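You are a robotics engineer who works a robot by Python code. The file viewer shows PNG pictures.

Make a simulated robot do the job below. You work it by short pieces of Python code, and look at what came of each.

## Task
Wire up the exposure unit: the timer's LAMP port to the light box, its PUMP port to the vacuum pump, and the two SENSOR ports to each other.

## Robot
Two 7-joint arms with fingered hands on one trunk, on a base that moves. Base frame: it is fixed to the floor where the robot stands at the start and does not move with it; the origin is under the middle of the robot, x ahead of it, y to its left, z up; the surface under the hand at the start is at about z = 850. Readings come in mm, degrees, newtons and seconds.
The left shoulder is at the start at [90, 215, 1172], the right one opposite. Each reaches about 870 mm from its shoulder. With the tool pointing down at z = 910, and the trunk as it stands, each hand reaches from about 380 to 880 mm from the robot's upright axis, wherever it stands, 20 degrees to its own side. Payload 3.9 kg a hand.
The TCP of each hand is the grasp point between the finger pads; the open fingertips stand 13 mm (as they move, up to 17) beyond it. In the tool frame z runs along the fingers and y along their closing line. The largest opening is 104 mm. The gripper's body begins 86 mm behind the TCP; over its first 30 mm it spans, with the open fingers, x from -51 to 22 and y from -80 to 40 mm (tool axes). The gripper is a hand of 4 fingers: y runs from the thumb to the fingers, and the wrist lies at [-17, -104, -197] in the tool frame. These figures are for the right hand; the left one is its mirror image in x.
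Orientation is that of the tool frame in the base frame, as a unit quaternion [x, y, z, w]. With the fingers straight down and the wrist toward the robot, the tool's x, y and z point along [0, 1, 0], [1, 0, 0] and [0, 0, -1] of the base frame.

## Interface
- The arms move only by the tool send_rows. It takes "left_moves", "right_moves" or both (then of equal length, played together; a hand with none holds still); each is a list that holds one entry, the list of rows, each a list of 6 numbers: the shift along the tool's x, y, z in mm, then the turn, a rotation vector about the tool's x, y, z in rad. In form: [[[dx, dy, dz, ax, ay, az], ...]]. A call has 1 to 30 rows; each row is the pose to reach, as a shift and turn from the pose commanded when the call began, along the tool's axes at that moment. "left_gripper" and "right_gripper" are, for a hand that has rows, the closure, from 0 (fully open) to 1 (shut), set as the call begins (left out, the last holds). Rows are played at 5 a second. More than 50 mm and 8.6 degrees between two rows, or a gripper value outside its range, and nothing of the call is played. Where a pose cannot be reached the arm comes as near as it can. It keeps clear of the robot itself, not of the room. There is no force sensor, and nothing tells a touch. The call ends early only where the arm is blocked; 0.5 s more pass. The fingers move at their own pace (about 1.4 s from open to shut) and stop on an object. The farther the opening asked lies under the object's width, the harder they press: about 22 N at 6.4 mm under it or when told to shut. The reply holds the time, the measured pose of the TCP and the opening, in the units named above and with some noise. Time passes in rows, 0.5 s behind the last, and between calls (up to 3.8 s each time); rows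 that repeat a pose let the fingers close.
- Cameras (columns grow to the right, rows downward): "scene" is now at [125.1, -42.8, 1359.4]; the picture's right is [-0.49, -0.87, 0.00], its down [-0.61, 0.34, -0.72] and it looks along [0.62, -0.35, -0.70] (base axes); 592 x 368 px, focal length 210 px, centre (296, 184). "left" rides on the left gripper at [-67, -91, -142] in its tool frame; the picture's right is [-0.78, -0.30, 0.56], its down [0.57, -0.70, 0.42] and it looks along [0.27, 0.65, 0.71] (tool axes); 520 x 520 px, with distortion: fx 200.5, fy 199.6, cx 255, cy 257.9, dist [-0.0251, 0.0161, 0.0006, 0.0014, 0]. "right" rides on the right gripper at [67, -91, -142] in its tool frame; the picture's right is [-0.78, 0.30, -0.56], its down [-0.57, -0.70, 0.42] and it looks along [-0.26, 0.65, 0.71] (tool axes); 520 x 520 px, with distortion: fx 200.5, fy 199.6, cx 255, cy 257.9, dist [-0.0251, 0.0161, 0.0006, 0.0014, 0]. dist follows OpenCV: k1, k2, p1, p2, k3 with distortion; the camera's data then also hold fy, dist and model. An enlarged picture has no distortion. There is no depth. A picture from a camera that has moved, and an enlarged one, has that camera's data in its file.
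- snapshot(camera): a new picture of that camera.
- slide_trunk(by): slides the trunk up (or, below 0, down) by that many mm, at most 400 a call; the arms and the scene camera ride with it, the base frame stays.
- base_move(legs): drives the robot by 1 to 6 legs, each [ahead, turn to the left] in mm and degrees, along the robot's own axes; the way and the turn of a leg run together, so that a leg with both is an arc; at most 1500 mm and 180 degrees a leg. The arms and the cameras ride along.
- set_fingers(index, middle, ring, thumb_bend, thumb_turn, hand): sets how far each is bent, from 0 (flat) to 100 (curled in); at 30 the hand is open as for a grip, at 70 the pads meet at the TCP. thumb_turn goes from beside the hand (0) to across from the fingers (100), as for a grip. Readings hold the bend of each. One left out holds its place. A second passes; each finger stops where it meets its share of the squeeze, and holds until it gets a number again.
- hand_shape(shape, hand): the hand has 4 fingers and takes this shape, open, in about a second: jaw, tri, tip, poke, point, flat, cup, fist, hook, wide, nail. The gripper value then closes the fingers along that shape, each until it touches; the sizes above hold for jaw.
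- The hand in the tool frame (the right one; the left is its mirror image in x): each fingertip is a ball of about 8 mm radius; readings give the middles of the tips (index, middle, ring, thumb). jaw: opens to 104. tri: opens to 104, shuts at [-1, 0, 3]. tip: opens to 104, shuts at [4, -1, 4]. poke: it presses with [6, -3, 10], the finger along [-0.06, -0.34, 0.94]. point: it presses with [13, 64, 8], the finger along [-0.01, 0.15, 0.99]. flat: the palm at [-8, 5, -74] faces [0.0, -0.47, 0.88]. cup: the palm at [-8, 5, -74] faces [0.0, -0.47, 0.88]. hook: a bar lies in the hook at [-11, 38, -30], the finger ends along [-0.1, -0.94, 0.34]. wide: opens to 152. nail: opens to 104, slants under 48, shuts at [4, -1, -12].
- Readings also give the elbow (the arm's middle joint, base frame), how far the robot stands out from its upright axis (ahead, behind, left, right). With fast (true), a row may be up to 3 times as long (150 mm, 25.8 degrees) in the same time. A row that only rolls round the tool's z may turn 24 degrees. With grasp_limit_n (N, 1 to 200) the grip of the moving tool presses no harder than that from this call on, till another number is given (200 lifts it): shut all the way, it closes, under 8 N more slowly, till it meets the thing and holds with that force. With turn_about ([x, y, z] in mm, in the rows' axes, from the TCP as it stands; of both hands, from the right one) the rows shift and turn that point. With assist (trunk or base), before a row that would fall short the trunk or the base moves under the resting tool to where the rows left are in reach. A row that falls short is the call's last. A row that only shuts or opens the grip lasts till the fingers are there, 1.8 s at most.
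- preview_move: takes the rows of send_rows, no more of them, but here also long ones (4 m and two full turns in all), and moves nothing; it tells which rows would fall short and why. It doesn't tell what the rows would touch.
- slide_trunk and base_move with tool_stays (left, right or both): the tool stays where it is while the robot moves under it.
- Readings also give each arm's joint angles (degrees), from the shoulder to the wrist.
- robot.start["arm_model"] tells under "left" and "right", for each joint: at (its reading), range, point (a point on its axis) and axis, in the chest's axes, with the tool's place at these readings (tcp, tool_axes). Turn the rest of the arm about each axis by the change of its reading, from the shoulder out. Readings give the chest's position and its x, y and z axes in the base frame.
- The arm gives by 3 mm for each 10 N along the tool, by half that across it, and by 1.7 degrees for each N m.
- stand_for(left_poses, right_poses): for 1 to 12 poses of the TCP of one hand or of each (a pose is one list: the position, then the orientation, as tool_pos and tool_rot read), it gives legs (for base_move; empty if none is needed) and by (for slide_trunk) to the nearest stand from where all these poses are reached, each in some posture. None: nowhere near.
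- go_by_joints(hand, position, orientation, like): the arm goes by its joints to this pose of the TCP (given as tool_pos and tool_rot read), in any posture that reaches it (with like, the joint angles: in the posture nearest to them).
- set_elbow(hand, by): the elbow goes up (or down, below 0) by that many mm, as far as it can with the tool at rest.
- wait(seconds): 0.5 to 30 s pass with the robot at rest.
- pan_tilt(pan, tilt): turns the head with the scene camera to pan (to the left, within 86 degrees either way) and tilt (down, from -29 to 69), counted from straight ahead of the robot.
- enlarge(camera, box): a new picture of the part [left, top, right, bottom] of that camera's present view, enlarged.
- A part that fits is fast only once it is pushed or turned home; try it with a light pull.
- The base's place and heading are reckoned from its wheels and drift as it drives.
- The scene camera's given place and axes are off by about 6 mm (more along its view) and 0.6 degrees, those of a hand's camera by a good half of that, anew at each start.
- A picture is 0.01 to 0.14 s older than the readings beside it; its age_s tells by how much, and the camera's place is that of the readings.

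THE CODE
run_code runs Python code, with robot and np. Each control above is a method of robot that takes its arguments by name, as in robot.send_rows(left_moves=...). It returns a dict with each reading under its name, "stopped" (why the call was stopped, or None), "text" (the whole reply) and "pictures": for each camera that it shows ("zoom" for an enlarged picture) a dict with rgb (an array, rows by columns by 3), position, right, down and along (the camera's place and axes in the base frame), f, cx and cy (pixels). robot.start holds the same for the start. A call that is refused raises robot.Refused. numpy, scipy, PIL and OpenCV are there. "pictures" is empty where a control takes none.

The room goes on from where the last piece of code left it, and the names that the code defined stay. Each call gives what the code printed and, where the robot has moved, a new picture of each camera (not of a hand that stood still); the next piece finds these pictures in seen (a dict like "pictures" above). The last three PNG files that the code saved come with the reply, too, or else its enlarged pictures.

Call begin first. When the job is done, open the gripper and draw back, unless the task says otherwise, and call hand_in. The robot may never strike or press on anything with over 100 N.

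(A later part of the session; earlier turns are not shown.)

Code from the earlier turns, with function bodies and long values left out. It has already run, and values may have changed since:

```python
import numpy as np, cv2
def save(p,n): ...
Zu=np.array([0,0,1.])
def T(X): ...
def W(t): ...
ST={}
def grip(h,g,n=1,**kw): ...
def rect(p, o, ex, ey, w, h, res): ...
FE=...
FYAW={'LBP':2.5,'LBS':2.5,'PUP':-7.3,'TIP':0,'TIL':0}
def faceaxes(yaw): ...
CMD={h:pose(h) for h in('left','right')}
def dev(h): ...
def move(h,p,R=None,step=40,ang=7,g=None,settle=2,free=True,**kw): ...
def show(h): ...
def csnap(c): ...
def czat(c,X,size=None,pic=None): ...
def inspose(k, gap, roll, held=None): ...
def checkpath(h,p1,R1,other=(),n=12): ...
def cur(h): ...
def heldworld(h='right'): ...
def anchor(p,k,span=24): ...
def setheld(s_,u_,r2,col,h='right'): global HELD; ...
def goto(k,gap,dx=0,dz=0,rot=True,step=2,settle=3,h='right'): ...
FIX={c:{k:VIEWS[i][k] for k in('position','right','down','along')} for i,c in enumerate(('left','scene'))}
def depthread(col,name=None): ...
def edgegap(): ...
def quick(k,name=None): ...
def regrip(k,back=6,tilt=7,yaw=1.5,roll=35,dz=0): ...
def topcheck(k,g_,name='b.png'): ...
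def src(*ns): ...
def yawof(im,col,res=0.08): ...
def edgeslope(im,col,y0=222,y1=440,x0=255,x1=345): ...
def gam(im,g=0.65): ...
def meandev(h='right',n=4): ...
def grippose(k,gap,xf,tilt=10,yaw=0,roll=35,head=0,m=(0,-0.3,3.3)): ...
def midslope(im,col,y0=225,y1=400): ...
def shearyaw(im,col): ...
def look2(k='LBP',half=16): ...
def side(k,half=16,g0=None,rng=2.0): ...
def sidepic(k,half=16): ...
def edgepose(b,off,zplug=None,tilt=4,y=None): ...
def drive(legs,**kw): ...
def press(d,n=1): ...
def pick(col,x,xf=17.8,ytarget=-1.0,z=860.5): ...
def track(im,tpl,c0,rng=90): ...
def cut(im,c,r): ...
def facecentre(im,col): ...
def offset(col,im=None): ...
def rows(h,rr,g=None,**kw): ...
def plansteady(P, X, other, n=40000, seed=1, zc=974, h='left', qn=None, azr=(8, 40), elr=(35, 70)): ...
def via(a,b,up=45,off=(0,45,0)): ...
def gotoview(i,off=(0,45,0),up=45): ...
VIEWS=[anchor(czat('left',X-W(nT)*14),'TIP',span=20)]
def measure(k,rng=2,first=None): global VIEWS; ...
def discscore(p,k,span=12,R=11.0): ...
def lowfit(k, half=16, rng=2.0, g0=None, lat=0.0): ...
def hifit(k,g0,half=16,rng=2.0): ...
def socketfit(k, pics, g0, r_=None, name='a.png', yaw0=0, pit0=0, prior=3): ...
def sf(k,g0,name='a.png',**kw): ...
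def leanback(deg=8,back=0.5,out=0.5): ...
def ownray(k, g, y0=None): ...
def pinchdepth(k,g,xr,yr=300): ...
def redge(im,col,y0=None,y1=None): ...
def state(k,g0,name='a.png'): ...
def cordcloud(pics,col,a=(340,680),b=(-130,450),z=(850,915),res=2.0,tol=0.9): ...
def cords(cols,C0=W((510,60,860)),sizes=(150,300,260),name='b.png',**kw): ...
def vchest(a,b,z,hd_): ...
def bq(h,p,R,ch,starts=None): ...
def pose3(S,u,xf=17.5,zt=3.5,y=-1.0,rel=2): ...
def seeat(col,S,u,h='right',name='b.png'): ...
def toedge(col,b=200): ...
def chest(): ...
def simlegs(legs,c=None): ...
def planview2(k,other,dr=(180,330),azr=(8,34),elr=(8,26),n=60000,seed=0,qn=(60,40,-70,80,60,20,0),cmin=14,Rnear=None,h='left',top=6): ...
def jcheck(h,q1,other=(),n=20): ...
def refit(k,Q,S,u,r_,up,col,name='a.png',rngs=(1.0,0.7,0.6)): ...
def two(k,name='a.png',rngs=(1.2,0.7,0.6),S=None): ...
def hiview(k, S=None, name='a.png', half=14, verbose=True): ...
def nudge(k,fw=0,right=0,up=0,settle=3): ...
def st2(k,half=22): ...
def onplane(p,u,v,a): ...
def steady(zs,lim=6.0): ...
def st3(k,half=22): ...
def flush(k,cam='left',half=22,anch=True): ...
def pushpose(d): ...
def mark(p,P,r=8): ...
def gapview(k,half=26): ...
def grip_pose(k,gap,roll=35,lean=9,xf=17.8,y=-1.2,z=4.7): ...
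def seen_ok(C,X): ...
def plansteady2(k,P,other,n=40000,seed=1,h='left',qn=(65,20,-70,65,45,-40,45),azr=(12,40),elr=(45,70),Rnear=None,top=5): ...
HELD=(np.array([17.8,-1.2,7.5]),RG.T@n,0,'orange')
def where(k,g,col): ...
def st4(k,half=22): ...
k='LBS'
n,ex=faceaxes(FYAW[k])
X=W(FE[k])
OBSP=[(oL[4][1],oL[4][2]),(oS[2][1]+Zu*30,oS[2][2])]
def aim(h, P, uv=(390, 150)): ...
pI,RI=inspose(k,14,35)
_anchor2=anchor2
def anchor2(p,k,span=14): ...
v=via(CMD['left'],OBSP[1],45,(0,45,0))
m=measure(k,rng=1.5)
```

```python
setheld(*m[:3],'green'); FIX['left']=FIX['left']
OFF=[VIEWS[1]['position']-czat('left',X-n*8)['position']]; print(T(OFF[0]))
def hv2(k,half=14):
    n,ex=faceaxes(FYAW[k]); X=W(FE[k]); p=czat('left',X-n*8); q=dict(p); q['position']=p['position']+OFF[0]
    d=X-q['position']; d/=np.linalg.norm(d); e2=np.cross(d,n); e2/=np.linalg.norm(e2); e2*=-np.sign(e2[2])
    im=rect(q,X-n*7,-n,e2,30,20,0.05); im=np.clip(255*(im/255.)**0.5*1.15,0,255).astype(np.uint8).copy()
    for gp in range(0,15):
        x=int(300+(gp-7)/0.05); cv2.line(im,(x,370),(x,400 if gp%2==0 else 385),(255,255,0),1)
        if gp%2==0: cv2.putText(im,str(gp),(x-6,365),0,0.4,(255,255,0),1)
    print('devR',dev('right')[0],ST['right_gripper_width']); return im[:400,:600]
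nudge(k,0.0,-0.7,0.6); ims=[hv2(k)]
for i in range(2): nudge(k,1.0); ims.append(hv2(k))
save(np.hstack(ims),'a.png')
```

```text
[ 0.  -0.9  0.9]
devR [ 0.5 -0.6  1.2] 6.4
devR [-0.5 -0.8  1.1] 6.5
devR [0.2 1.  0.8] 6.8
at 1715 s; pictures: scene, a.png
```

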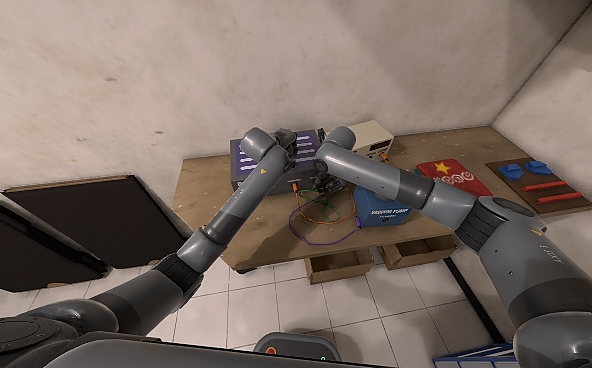

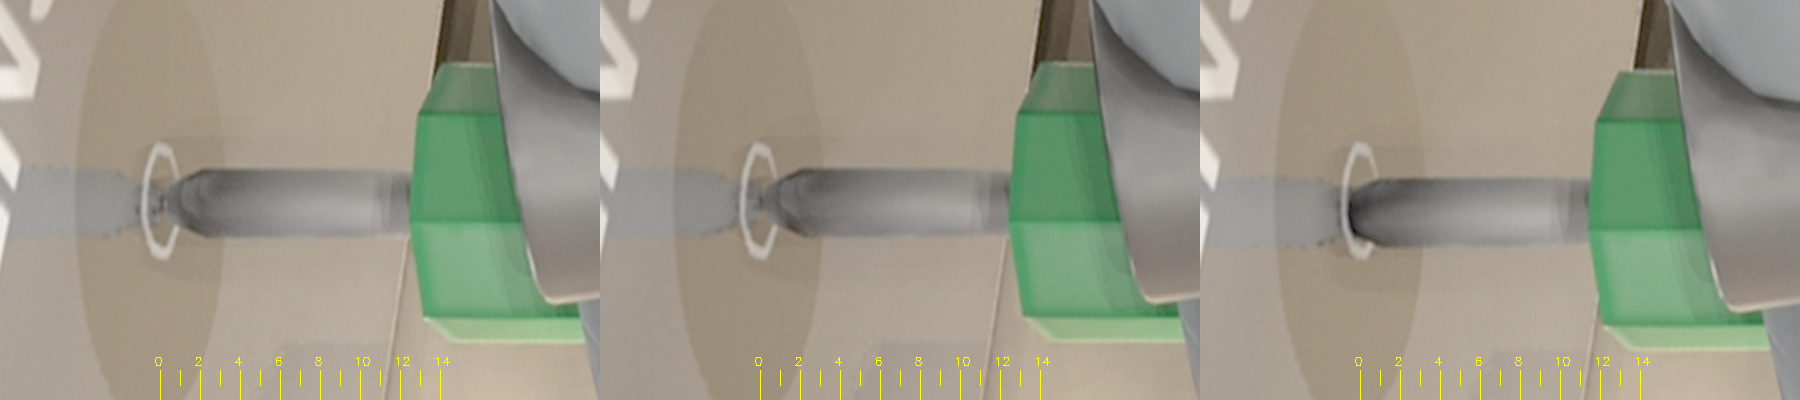

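```python
ims=[]
for i in range(6):
    nudge(k,1.2,0.25 if i==0 else 0,0.1 if i==0 else 0); ims.append(hv2(k))
    if dev('right')[0][0]<-3.5: break
while len(ims)<6: ims.append(ims[-1]*0)
save(np.vstack([np.hstack(ims[:3]),np.hstack(ims[3:])]),'a.png')
```

```text
devR [ 0.3  0.8 -0.2] 6.8
devR [0.4 0.2 0.7] 6.8
devR [-0.2  0.1  0.8] 6.2
devR [-0.8  0.4 -0.1] 6.2
devR [-0.6  0.5  0.2] 6.1
devR [-0.7 -0.4  0.1] 6.1
at 1721 s; pictures: scene, right, a.png
```

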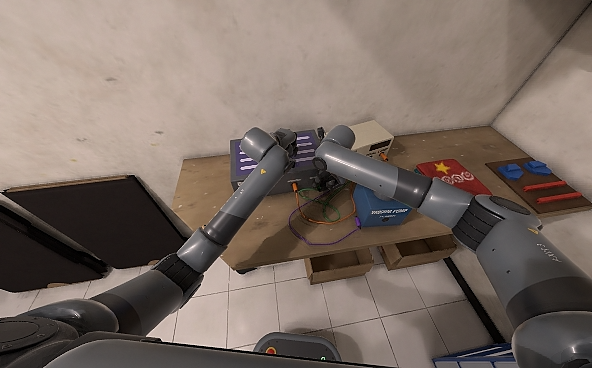

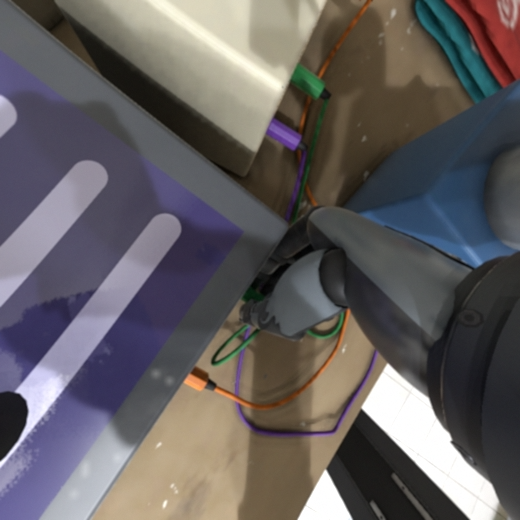

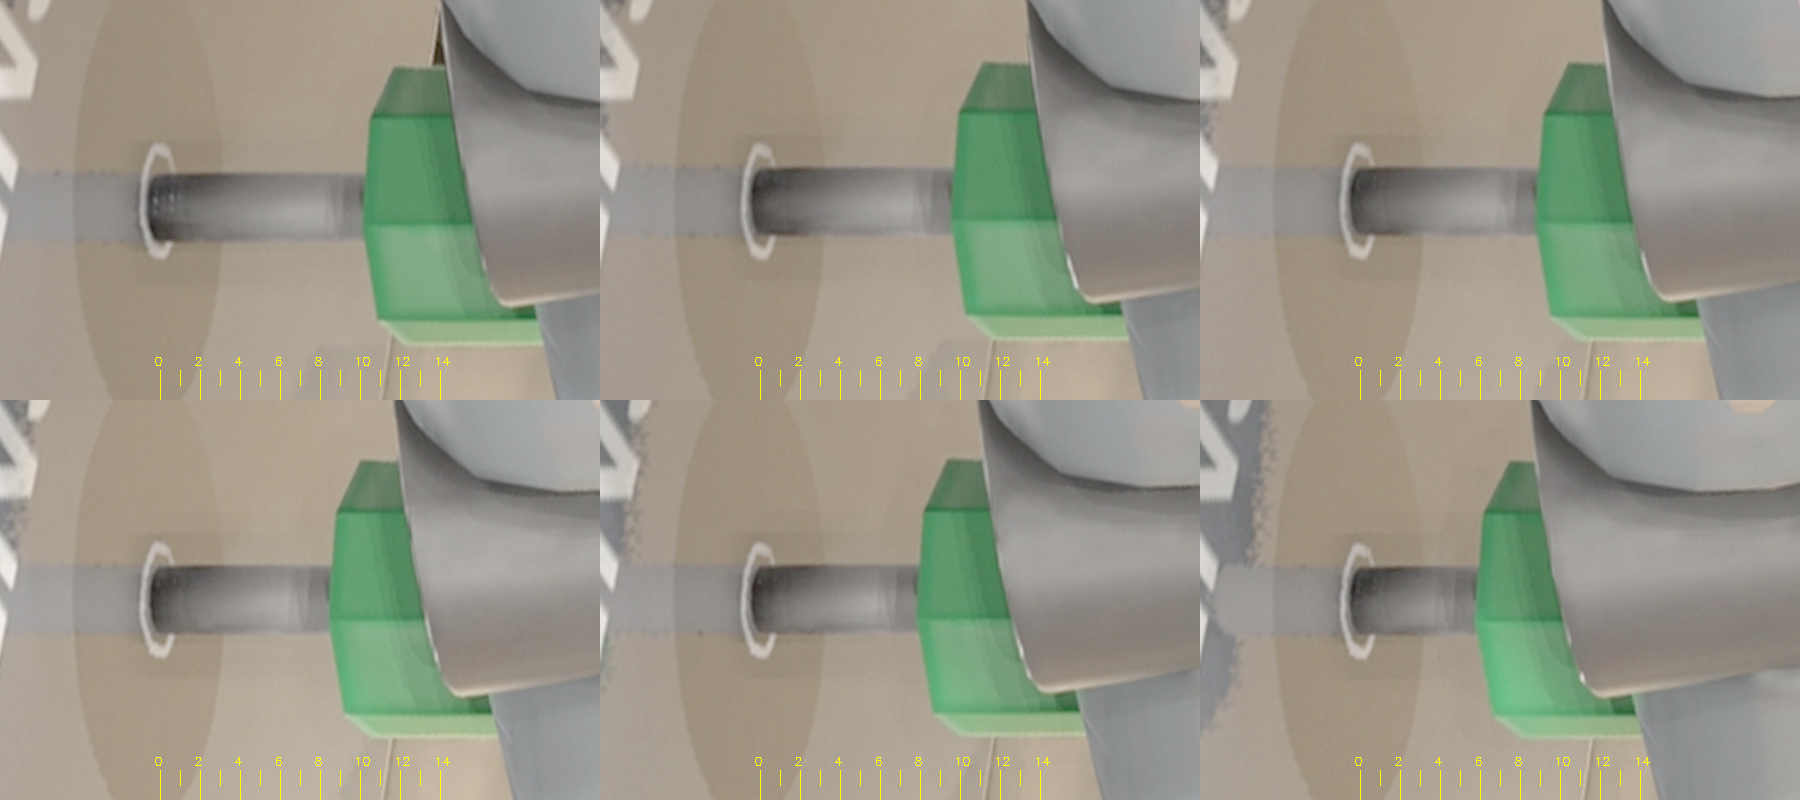

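```python
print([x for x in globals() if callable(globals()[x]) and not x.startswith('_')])
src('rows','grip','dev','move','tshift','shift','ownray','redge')
print(k,HELD, ST['right_gripper_width'] , dev('right'),dev('left'))
```

```text
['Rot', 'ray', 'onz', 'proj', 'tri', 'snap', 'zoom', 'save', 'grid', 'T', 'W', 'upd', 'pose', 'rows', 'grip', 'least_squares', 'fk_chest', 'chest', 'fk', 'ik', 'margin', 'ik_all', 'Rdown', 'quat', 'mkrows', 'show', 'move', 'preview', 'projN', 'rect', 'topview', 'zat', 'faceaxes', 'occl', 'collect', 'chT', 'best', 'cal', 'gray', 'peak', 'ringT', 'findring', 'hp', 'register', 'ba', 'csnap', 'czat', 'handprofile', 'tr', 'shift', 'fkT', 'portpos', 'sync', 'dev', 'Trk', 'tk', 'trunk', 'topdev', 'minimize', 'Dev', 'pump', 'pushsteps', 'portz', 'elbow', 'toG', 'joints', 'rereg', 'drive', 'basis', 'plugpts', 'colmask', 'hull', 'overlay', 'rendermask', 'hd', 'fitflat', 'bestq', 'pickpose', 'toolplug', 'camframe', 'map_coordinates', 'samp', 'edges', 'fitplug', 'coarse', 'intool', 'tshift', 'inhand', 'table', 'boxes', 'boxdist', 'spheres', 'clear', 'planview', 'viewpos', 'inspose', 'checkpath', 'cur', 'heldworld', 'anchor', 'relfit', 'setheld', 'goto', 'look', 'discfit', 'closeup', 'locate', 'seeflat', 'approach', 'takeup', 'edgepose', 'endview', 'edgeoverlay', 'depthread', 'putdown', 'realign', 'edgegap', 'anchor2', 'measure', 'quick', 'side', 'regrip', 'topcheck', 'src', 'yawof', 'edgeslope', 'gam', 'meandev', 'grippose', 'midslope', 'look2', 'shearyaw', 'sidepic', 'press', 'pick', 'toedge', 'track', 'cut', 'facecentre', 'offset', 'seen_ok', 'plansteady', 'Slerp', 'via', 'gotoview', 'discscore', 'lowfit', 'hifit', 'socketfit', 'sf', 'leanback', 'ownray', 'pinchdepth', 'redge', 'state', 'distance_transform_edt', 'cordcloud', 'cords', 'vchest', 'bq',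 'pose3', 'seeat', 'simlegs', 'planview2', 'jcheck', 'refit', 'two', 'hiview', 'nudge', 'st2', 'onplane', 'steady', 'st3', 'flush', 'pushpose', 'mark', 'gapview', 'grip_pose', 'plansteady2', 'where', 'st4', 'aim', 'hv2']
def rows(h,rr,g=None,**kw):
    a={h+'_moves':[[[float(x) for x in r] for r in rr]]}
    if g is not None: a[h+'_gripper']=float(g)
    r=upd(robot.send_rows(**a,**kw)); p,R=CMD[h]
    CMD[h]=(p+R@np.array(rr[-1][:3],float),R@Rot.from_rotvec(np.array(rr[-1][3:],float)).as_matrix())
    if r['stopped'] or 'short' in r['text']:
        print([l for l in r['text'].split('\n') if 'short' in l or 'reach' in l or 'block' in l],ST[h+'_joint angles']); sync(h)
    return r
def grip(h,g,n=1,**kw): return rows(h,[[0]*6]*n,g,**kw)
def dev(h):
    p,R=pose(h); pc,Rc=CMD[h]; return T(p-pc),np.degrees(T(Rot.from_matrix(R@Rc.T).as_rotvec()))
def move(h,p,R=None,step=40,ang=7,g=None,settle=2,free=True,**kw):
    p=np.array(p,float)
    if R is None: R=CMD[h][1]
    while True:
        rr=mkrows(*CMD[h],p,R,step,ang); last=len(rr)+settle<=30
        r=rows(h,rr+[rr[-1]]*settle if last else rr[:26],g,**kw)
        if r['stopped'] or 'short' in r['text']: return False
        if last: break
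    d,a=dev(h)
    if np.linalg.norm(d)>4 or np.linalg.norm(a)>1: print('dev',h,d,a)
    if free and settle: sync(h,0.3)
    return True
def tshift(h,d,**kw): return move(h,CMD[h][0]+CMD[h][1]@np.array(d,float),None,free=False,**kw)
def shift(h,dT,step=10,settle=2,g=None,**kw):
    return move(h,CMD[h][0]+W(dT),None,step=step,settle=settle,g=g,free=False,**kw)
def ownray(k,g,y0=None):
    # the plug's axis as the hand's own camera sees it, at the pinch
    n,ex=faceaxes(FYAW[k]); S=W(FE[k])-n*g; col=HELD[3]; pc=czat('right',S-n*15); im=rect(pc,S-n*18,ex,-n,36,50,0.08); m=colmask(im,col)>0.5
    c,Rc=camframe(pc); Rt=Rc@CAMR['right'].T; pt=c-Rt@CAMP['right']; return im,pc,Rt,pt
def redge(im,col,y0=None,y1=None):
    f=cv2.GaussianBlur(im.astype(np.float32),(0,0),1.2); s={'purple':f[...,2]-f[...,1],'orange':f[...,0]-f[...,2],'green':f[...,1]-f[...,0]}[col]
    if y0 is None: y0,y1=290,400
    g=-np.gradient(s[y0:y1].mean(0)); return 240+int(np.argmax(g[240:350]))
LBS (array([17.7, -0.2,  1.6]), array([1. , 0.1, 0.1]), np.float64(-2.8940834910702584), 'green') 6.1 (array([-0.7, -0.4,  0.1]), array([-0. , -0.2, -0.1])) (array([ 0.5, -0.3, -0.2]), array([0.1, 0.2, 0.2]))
at 1721 s; pictures: none, as the robot has not moved
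```

```python
a=hv2(k); o,b=where(k,7.5,'green')
s=csnap('left'); s2=csnap('right')
from PIL import Image
def hcat(*ims):
    h=max(i.shape[0] for i in ims); return np.hstack([np.pad(i,((0,h-i.shape[0]),(0,0),(0,0))) for i in ims])
Image.fromarray(hcat(a,b)).save('a.png'); Image.fromarray(hcat(s['rgb'],s2['rgb'])).save('b.png')
```

```text
devR [-0.7 -0.4  0.1] 6.1
plug axis point in tool [ 1.  -2.8  1.9] at pad middle [ 0.6 -2.3  2.7] tips [[8.5, 10.6, 4.4], [-10.5, 10.0, 4.0], [-0.5, -14.9, 2.8]]
at 1721 s; pictures: a.png, b.png
```

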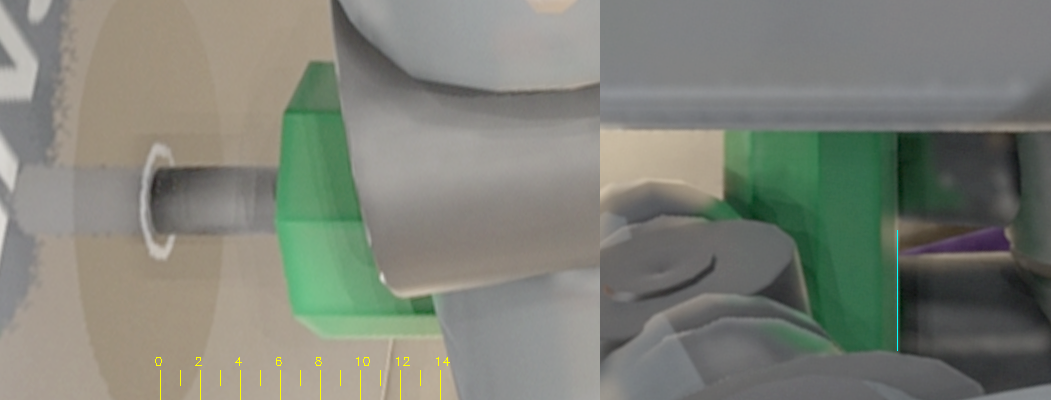

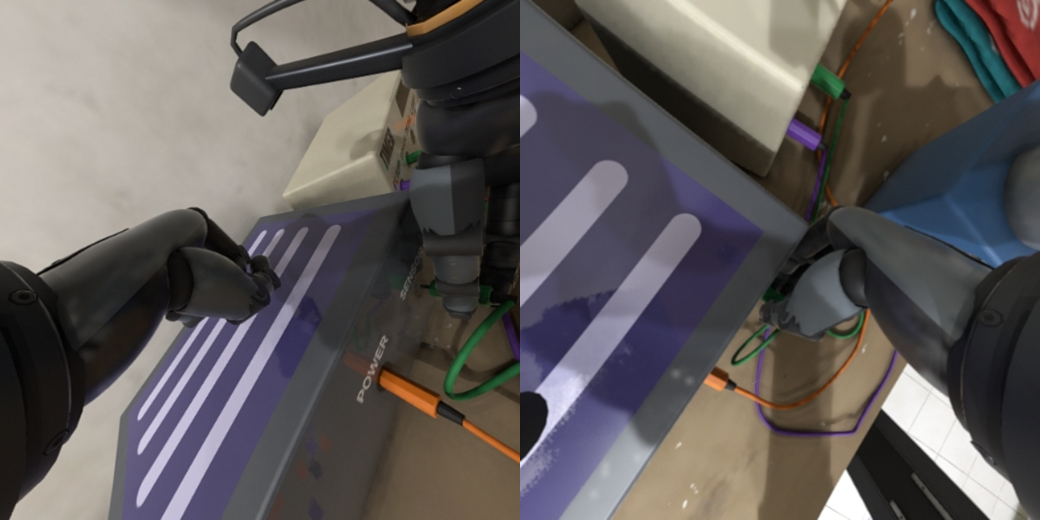

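```python
nudge(k,1.2); a=hv2(k)
nudge(k,1.0); b=hv2(k)
Image.fromarray(hcat(a,b)).save('a.png')
```

```text
devR [-0.1 -0.8 -0. ] 6.1
devR [-0.3 -0.6  0.7] 5.6
at 1723 s; pictures: scene, a.png
```

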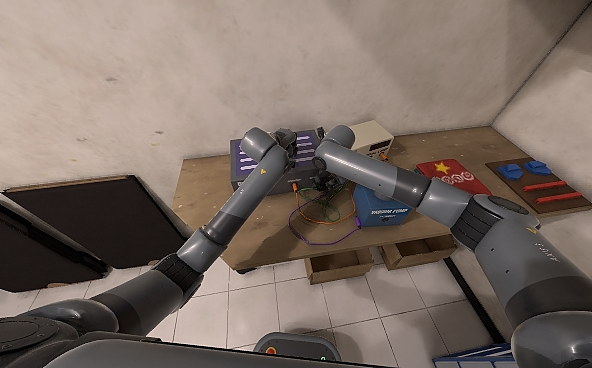

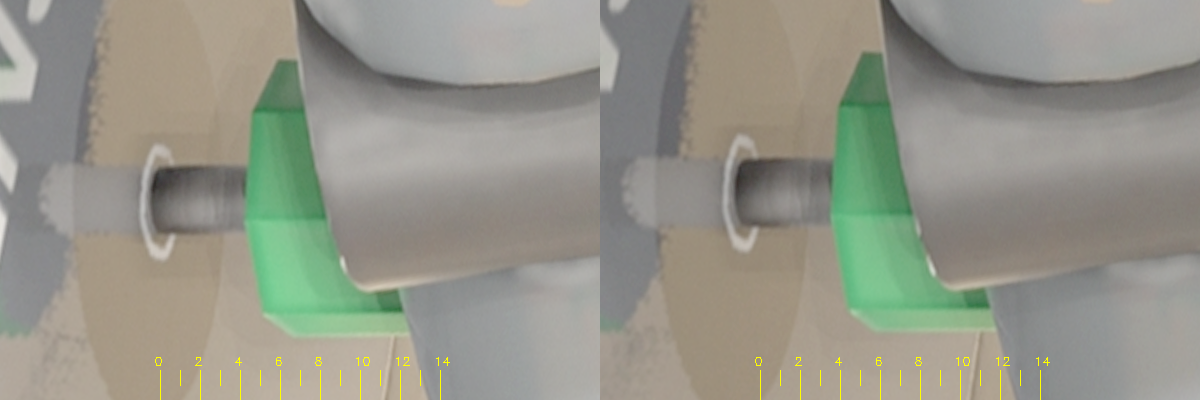

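```python
rows('right',[[0]*6]*3,None,grasp_limit_n=2); grip('right',0.79,n=4)
a=hv2(k); o,b=where(k,4.5,'green')
Image.fromarray(hcat(a,b)).save('a.png')
```

```text
devR [ 0.7 -1.2 -0.8] 23.4
plug axis point in tool [ 0.5 -3.8  0.8] at pad middle [-1.9 -0.7  5.9] tips [[8.0, 18.1, 4.1], [-11.6, 19.3, 4.5], [-0.4, -20.1, 2.1]]
at 1726 s; pictures: scene, right, a.png
```

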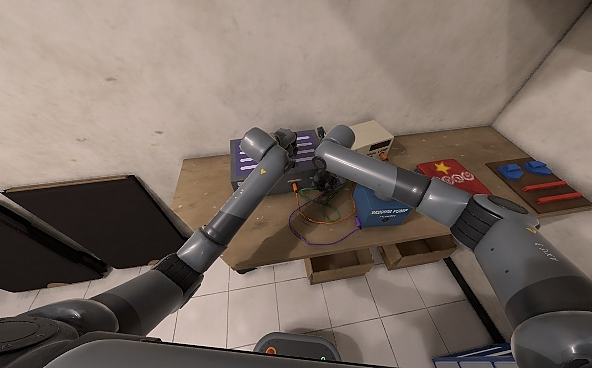

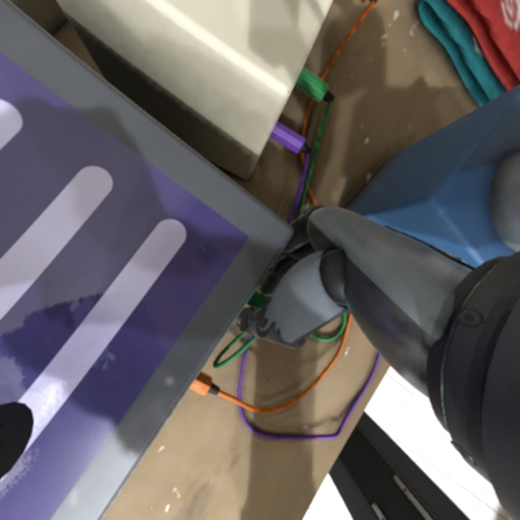

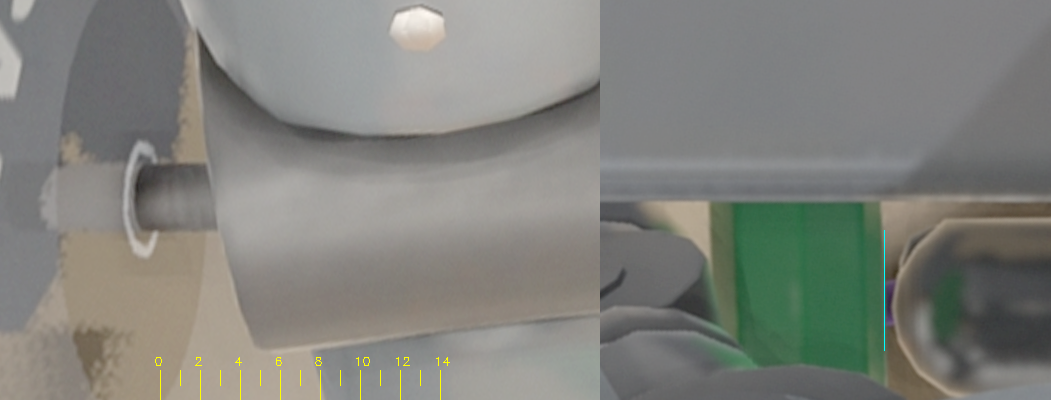

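```python
leanback(5,back=0.5,out=1.2)
grip('right',1.0,n=10,grasp_limit_n=5)
a=hv2(k); o,b=where(k,4.5,'green')
print(ST['right_fingertips'],dev('right'))
Image.fromarray(hcat(a,b)).save('a.png')
```

```text
devR [0.8 0.8 0. ] 7.3
plug axis point in tool [-0.3 -2.2  2.3] at pad middle [-0.2 -2.3  2.2] tips [[8.3, 11.8, 5.6], [-11.1, 10.1, 4.6], [0.7, -15.6, 3.4]]
[[8.3, 11.8, 5.6], [-11.1, 10.1, 4.6], [-30.2, -5.8, -62.8], [0.7, -15.6, 3.4]] (array([0.8, 0.8, 0. ]), array([-0. ,  0.2,  0.3]))
at 1729 s; pictures: scene, right, a.png
```

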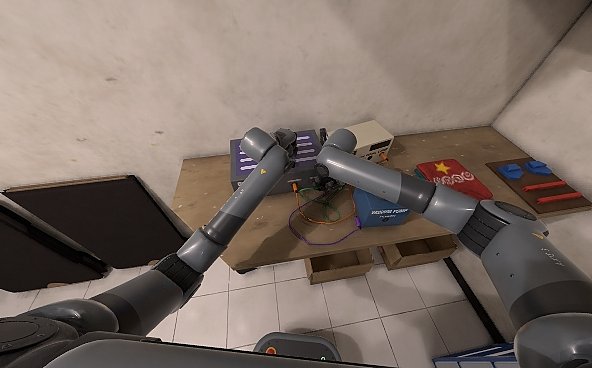

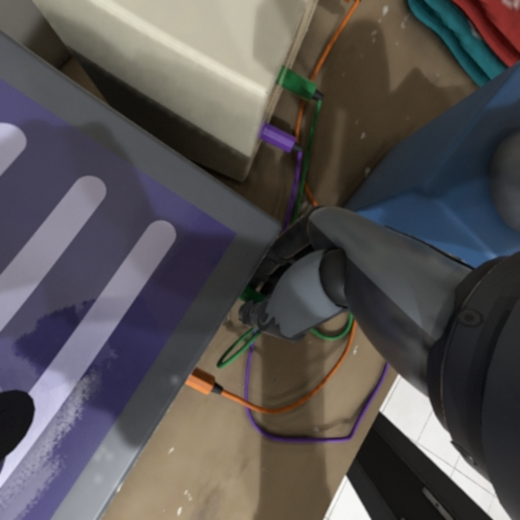

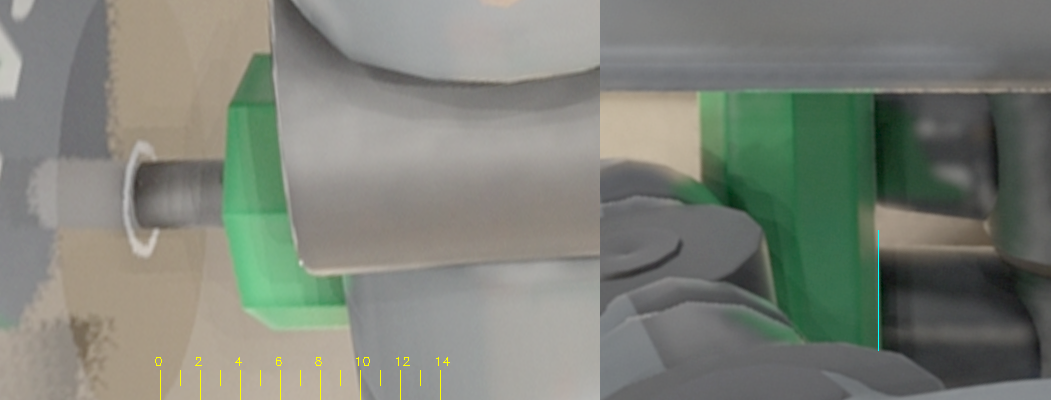

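```python
rows('right',[[0]*6]*2,None,grasp_limit_n=2); grip('right',0.79,n=4)
leanback(0.01,back=1.0,out=2.0)
grip('right',1.0,n=10,grasp_limit_n=5)
a=hv2(k); o,b=where(k,4.5,'green')
print(ST['right_fingertips'],dev('right'))
Image.fromarray(hcat(a,b)).save('a.png')
```

```text
devR [ 0.3 -0.8 -1. ] 8.4
plug axis point in tool [ 0.8 -3.4  5.9] at pad middle [ 0.4 -2.9  6.7] tips [[7.6, 9.9, 4.1], [-10.0, 10.0, 4.5], [0.3, -15.8, 2.9]]
[[7.6, 9.9, 4.1], [-10.0, 10.0, 4.5], [-30.0, -4.9, -63.2], [0.3, -15.8, 2.9]] (array([ 0.3, -0.8, -1. ]), array([-0.1,  0.2,  0.3]))
at 1736 s; pictures: scene, a.png
```

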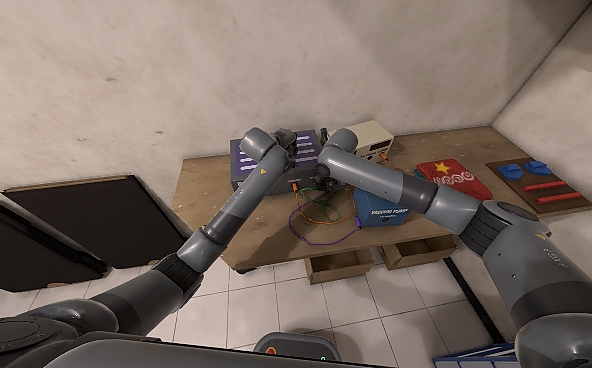

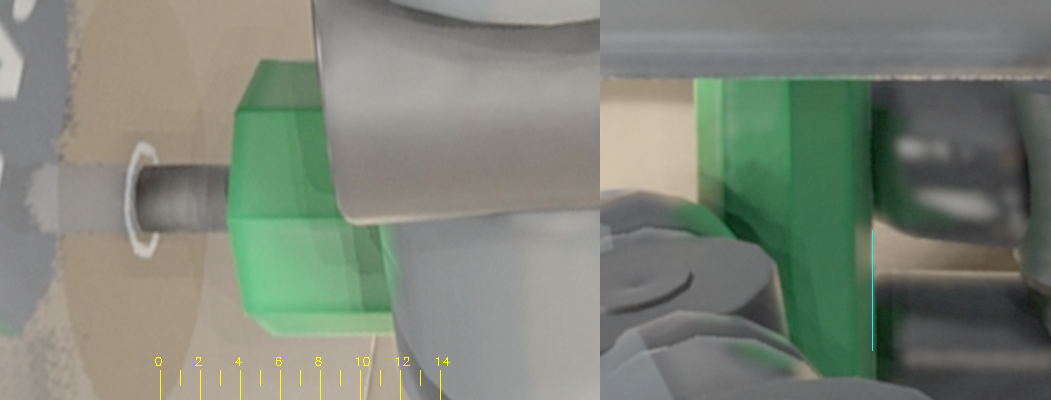

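```python
ims=[]
for L in (5,8,12):
    rows('right',[[0]*6]*3,1.0,grasp_limit_n=L); o,b=where(k,4.5,'green'); a=hv2(k); ims.append(hcat(a,b))
Image.fromarray(np.vstack(ims)).save('a.png')
```

```text
plug axis point in tool [ 0.8 -3.5  5.8] at pad middle [ 0.4 -2.9  6.7] tips [[7.6, 9.9, 4.1], [-10.0, 10.0, 4.5], [0.3, -15.8, 2.9]]
devR [ 0.2 -0.7 -1. ] 8.4
plug axis point in tool [ 0.8 -3.4  5.7] at pad middle [ 0.5 -2.9  6.5] tips [[7.6, 9.9, 4.1], [-10.0, 10.0, 4.5], [0.3, -15.8, 2.9]]
devR [ 0.2 -0.6 -1. ] 7.8
plug axis point in tool [ 0.7 -3.2  5.7] at pad middle [ 0.5 -3.   6.1] tips [[7.6, 9.9, 4.1], [-11.3, 9.0, 4.2], [-1.0, -15.4, 2.8]]
devR [ 0.3 -0.7 -1. ] 8.1
at 1738 s; pictures: scene, a.png
```

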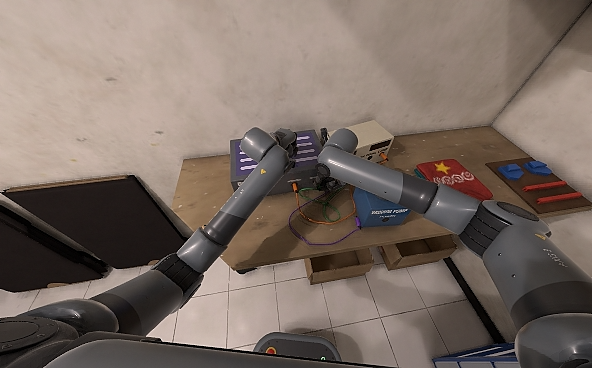

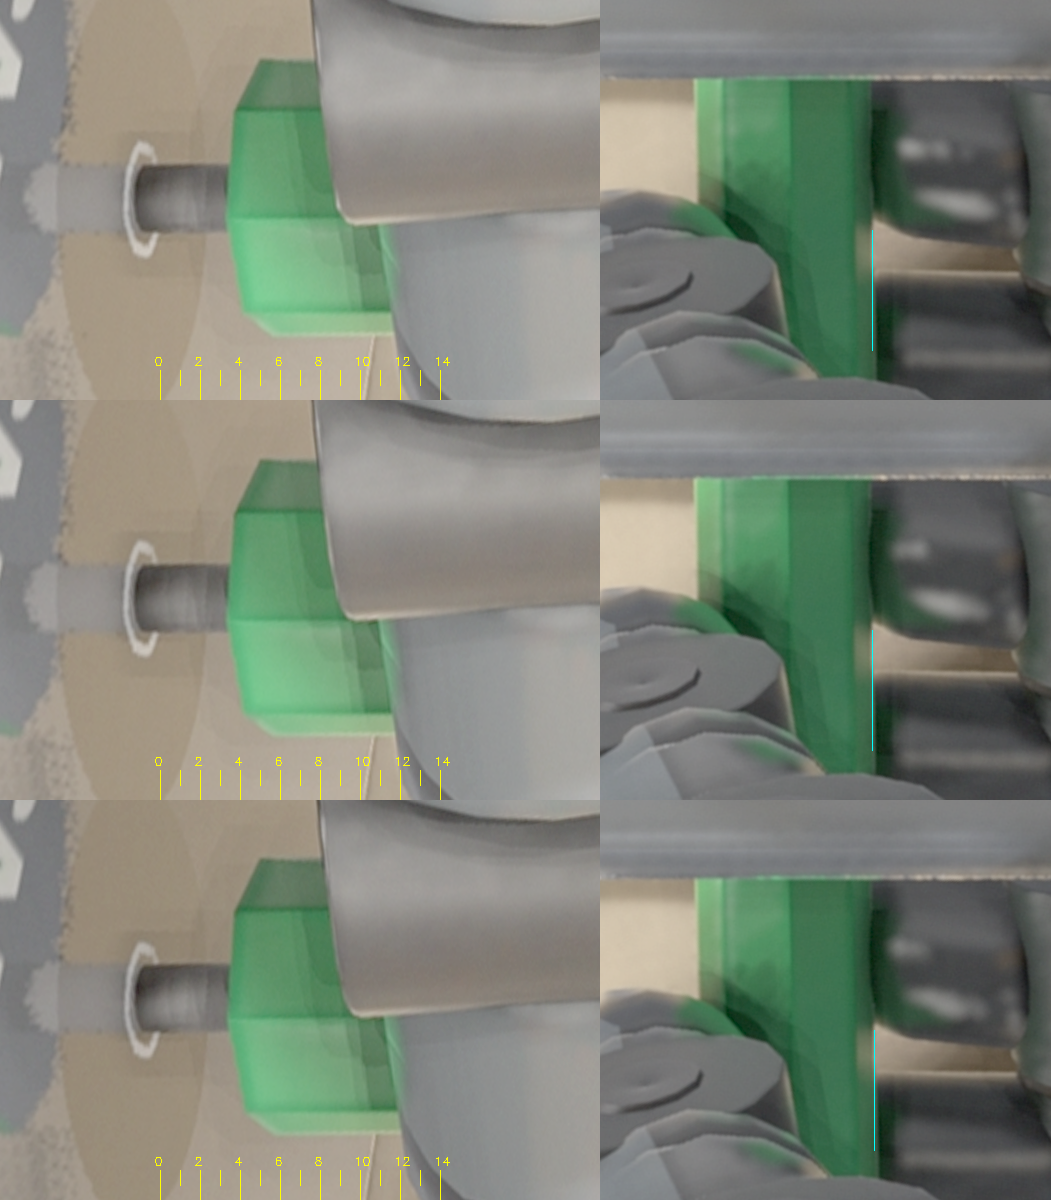

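```python
rows('right',[[0]*6]*2,None,grasp_limit_n=2); grip('right',0.79,n=4)
leanback(0.01,back=0.0,out=-1.3)
grip('right',1.0,n=10,grasp_limit_n=5)
a=hv2(k); o,b=where(k,4.5,'green')
print(ST['right_fingertips'],dev('right'))
Image.fromarray(hcat(a,b)).save('a.png')
```

```text
devR [ 1.4 -0.2  0. ] 9.0
plug axis point in tool [ 0.7 -4.1  4.3] at pad middle [-0.2 -2.9  6.3] tips [[7.9, 10.8, 4.4], [-10.9, 9.6, 3.8], [0.1, -16.0, 3.4]]
[[7.9, 10.8, 4.4], [-10.9, 9.6, 3.8], [-29.6, -6.8, -62.9], [0.1, -16.0, 3.4]] (array([ 1.4, -0.2,  0. ]), array([-0.1,  0.2,  0.3]))
at 1744 s; pictures: scene, a.png
```

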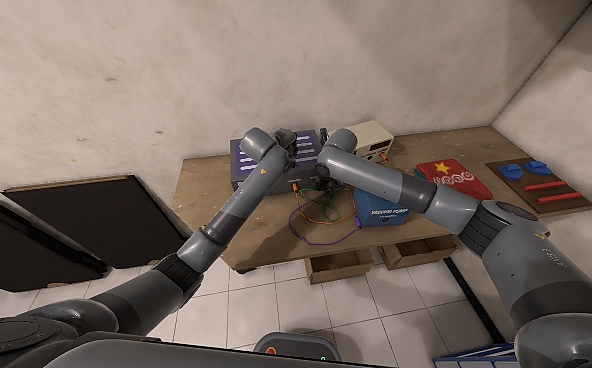

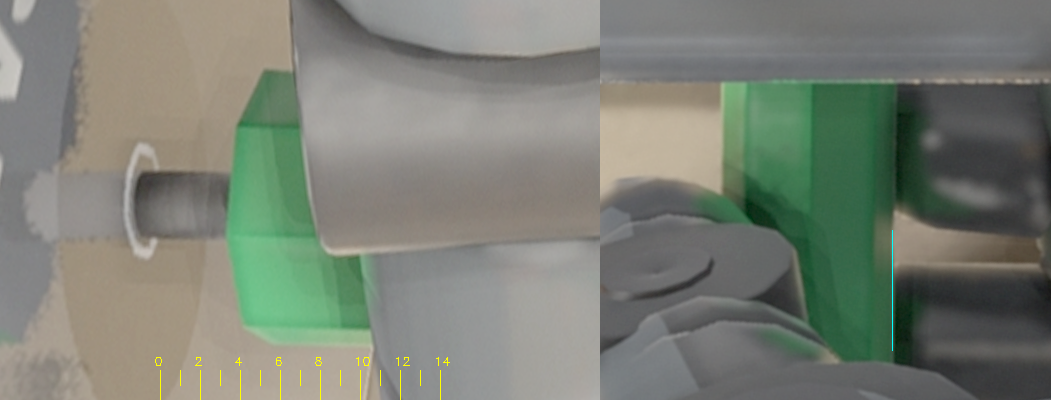

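```python
ims=[]
for L in (8,12,17,200):
    rows('right',[[0]*6]*3,1.0,grasp_limit_n=L); o,b=where(k,4.5,'green'); a=hv2(k); ims.append(hcat(a,b))
Image.fromarray(np.vstack([ims[1],ims[3]])).save('a.png')
```

```text
plug axis point in tool [ 0.9 -3.9  4.5] at pad middle [ 0.6 -3.5  5.2] tips [[8.8, 9.5, 4.0], [-11.2, 8.5, 4.5], [0.1, -16.0, 3.4]]
devR [ 1.1 -0.   0.3] 7.7
plug axis point in tool [ 0.7 -3.   5.7] at pad middle [ 0.5 -2.8  6.1] tips [[8.8, 9.5, 4.0], [-11.2, 8.5, 4.5], [-0.6, -14.5, 2.9]]
devR [1.1 0.3 0.1] 7.4
plug axis point in tool [ 0.7 -3.   5.7] at pad middle [ 0.5 -2.8  6.1] tips [[8.8, 9.5, 4.0], [-11.2, 8.5, 4.5], [-0.6, -14.5, 2.9]]
devR [1.1 0.3 0. ] 7.2
plug axis point in tool [ 0.7 -2.7  5.7] at pad middle [ 0.7 -2.8  5.7] tips [[8.8, 9.5, 4.0], [-11.2, 8.5, 4.5], [-0.6, -14.5, 2.9]]
devR [-0.4  1.4 -0.4] 6.3
at 1747 s; pictures: scene, a.png
```

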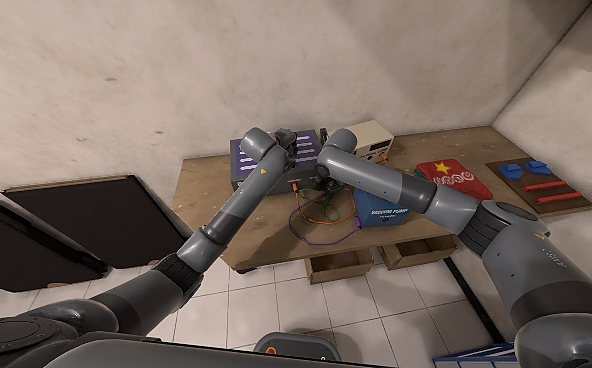

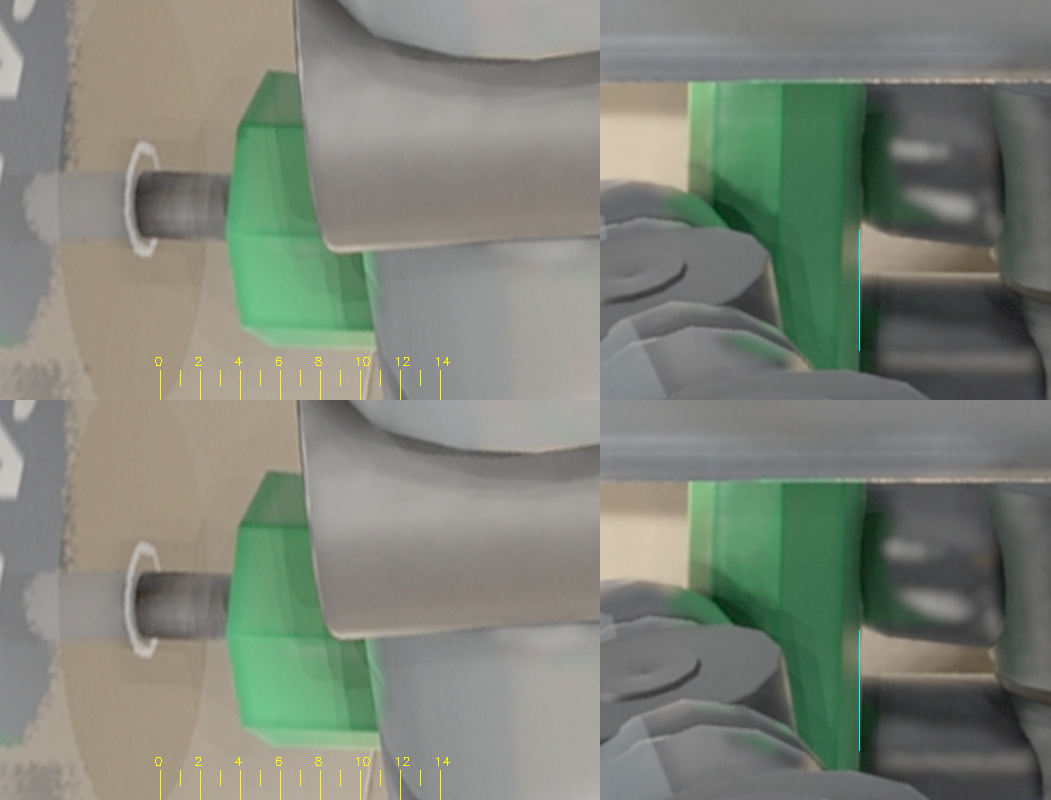

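```python
ims=[]
for i in range(4):
    nudge(k,1.3); ims.append(hv2(k))
Image.fromarray(np.vstack([hcat(*ims[:2]),hcat(*ims[2:])])).save('a.png')
```

```text
devR [-1.3  1.4 -0.5] 6.2
devR [-0.4  0.2  1. ] 6.2
devR [-1.3  0.4  0.7] 6.2
devR [-2.9 -0.6 -1.2] 6.2
at 1751 s; pictures: scene, a.png
```

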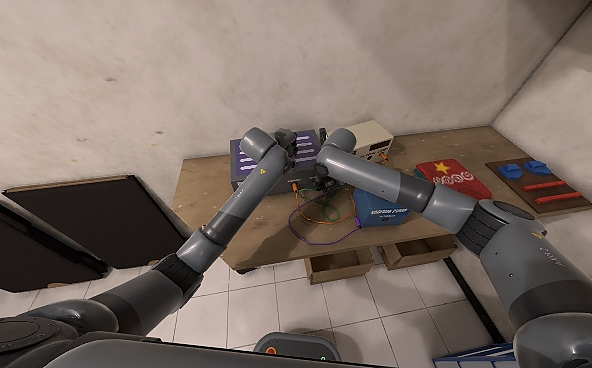

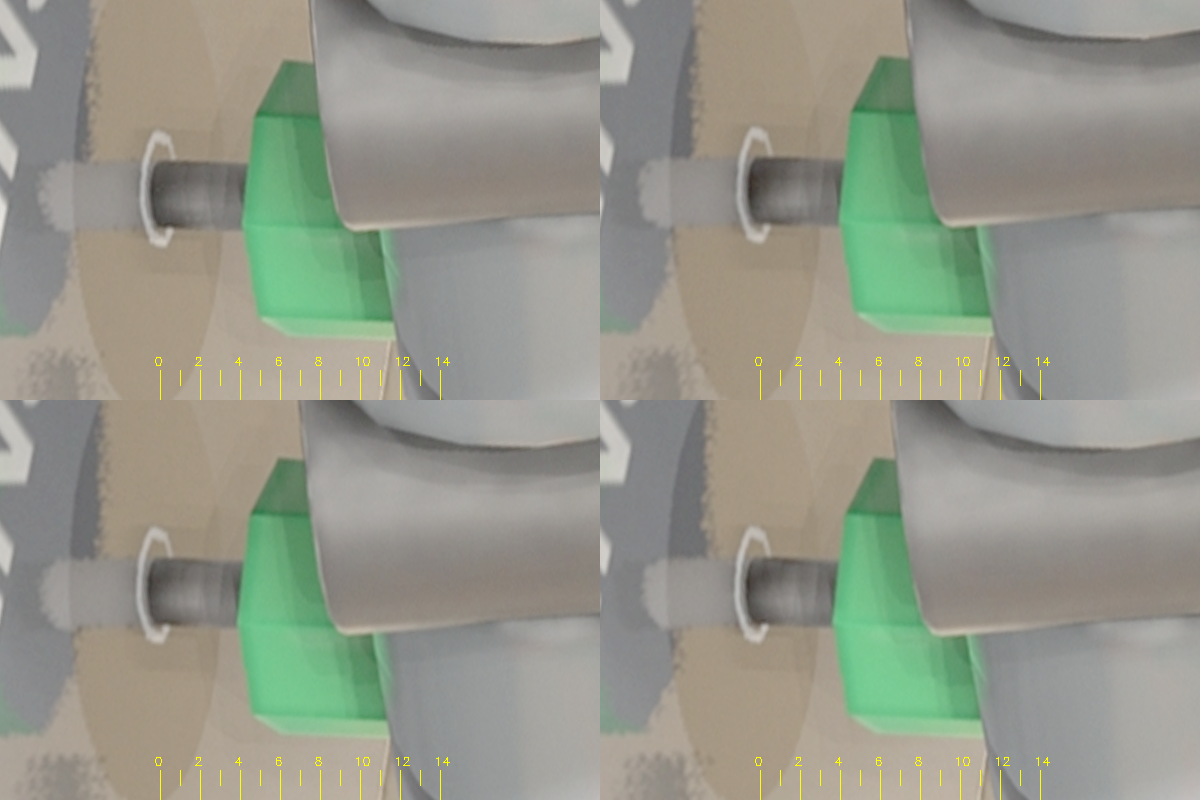

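```python
ims=[]
for i in range(4):
    nudge(k,1.2,0.1,0.1); ims.append(hv2(k))
    if dev('right')[0][0]<-7.5: break
while len(ims)<4: ims.append(ims[-1]*0)
Image.fromarray(np.vstack([hcat(*ims[:2]),hcat(*ims[2:])])).save('a.png'); print(dev('right'))
```

```text
dev right [-3.8 -0.7 -1.7] [-0.1  0.5  0.3]
devR [-3.8 -0.7 -1.7] 7.3
dev right [-4.9 -0.3 -2. ] [-0.1  0.6  0.3]
devR [-4.9 -0.3 -2. ] 7.1
dev right [-5.5 -0.6 -1.6] [-0.1  0.5  0.4]
devR [-5.5 -0.6 -1.6] 6.5
dev right [-5.5  0.2 -1.7] [-0.2  0.6  0.4]
devR [-5.5  0.2 -1.7] 6.4
(array([-5.5,  0.2, -1.7]), array([-0.2,  0.6,  0.4]))
at 1755 s; pictures: scene, a.png
```

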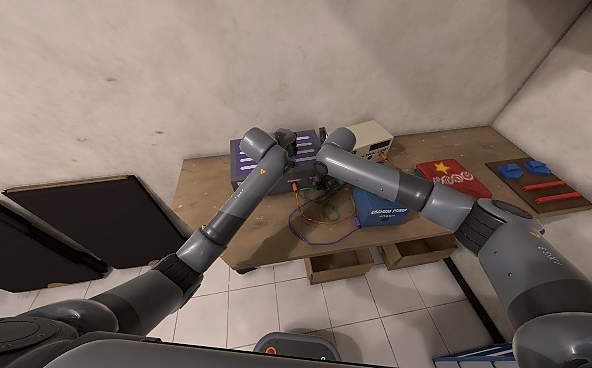

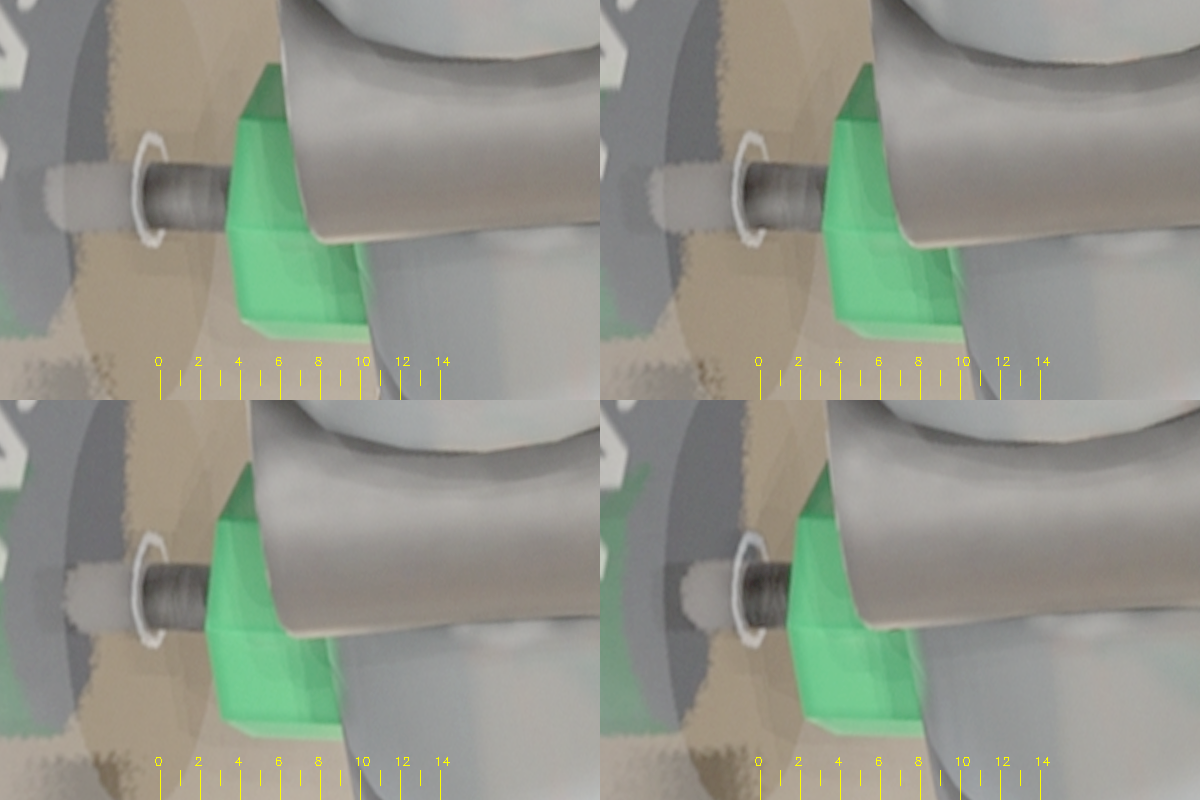

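```python
ims=[]
for i in range(3):
    nudge(k,1.1,0.0,0.0); ims.append(hv2(k))
    if dev('right')[0][0]<-7.0: break
while len(ims)<4: ims.append(ims[-1]*0)
Image.fromarray(np.vstack([hcat(*ims[:2]),hcat(*ims[2:])])).save('a.png'); print(dev('right'))
```

```text
dev right [-6.2  0.1 -2.1] [-0.2  0.5  0.4]
devR [-6.2  0.1 -2.1] 6.6
dev right [-4.9  0.1 -0.4] [-0.2  0.5  0.4]
devR [-4.9  0.1 -0.4] 6.6
dev right [-5.8 -0.  -0.6] [-0.2  0.5  0.4]
devR [-5.8 -0.  -0.6] 6.6
(array([-5.8, -0. , -0.6]), array([-0.2,  0.5,  0.4]))
at 1757 s; pictures: scene, right, a.png
```

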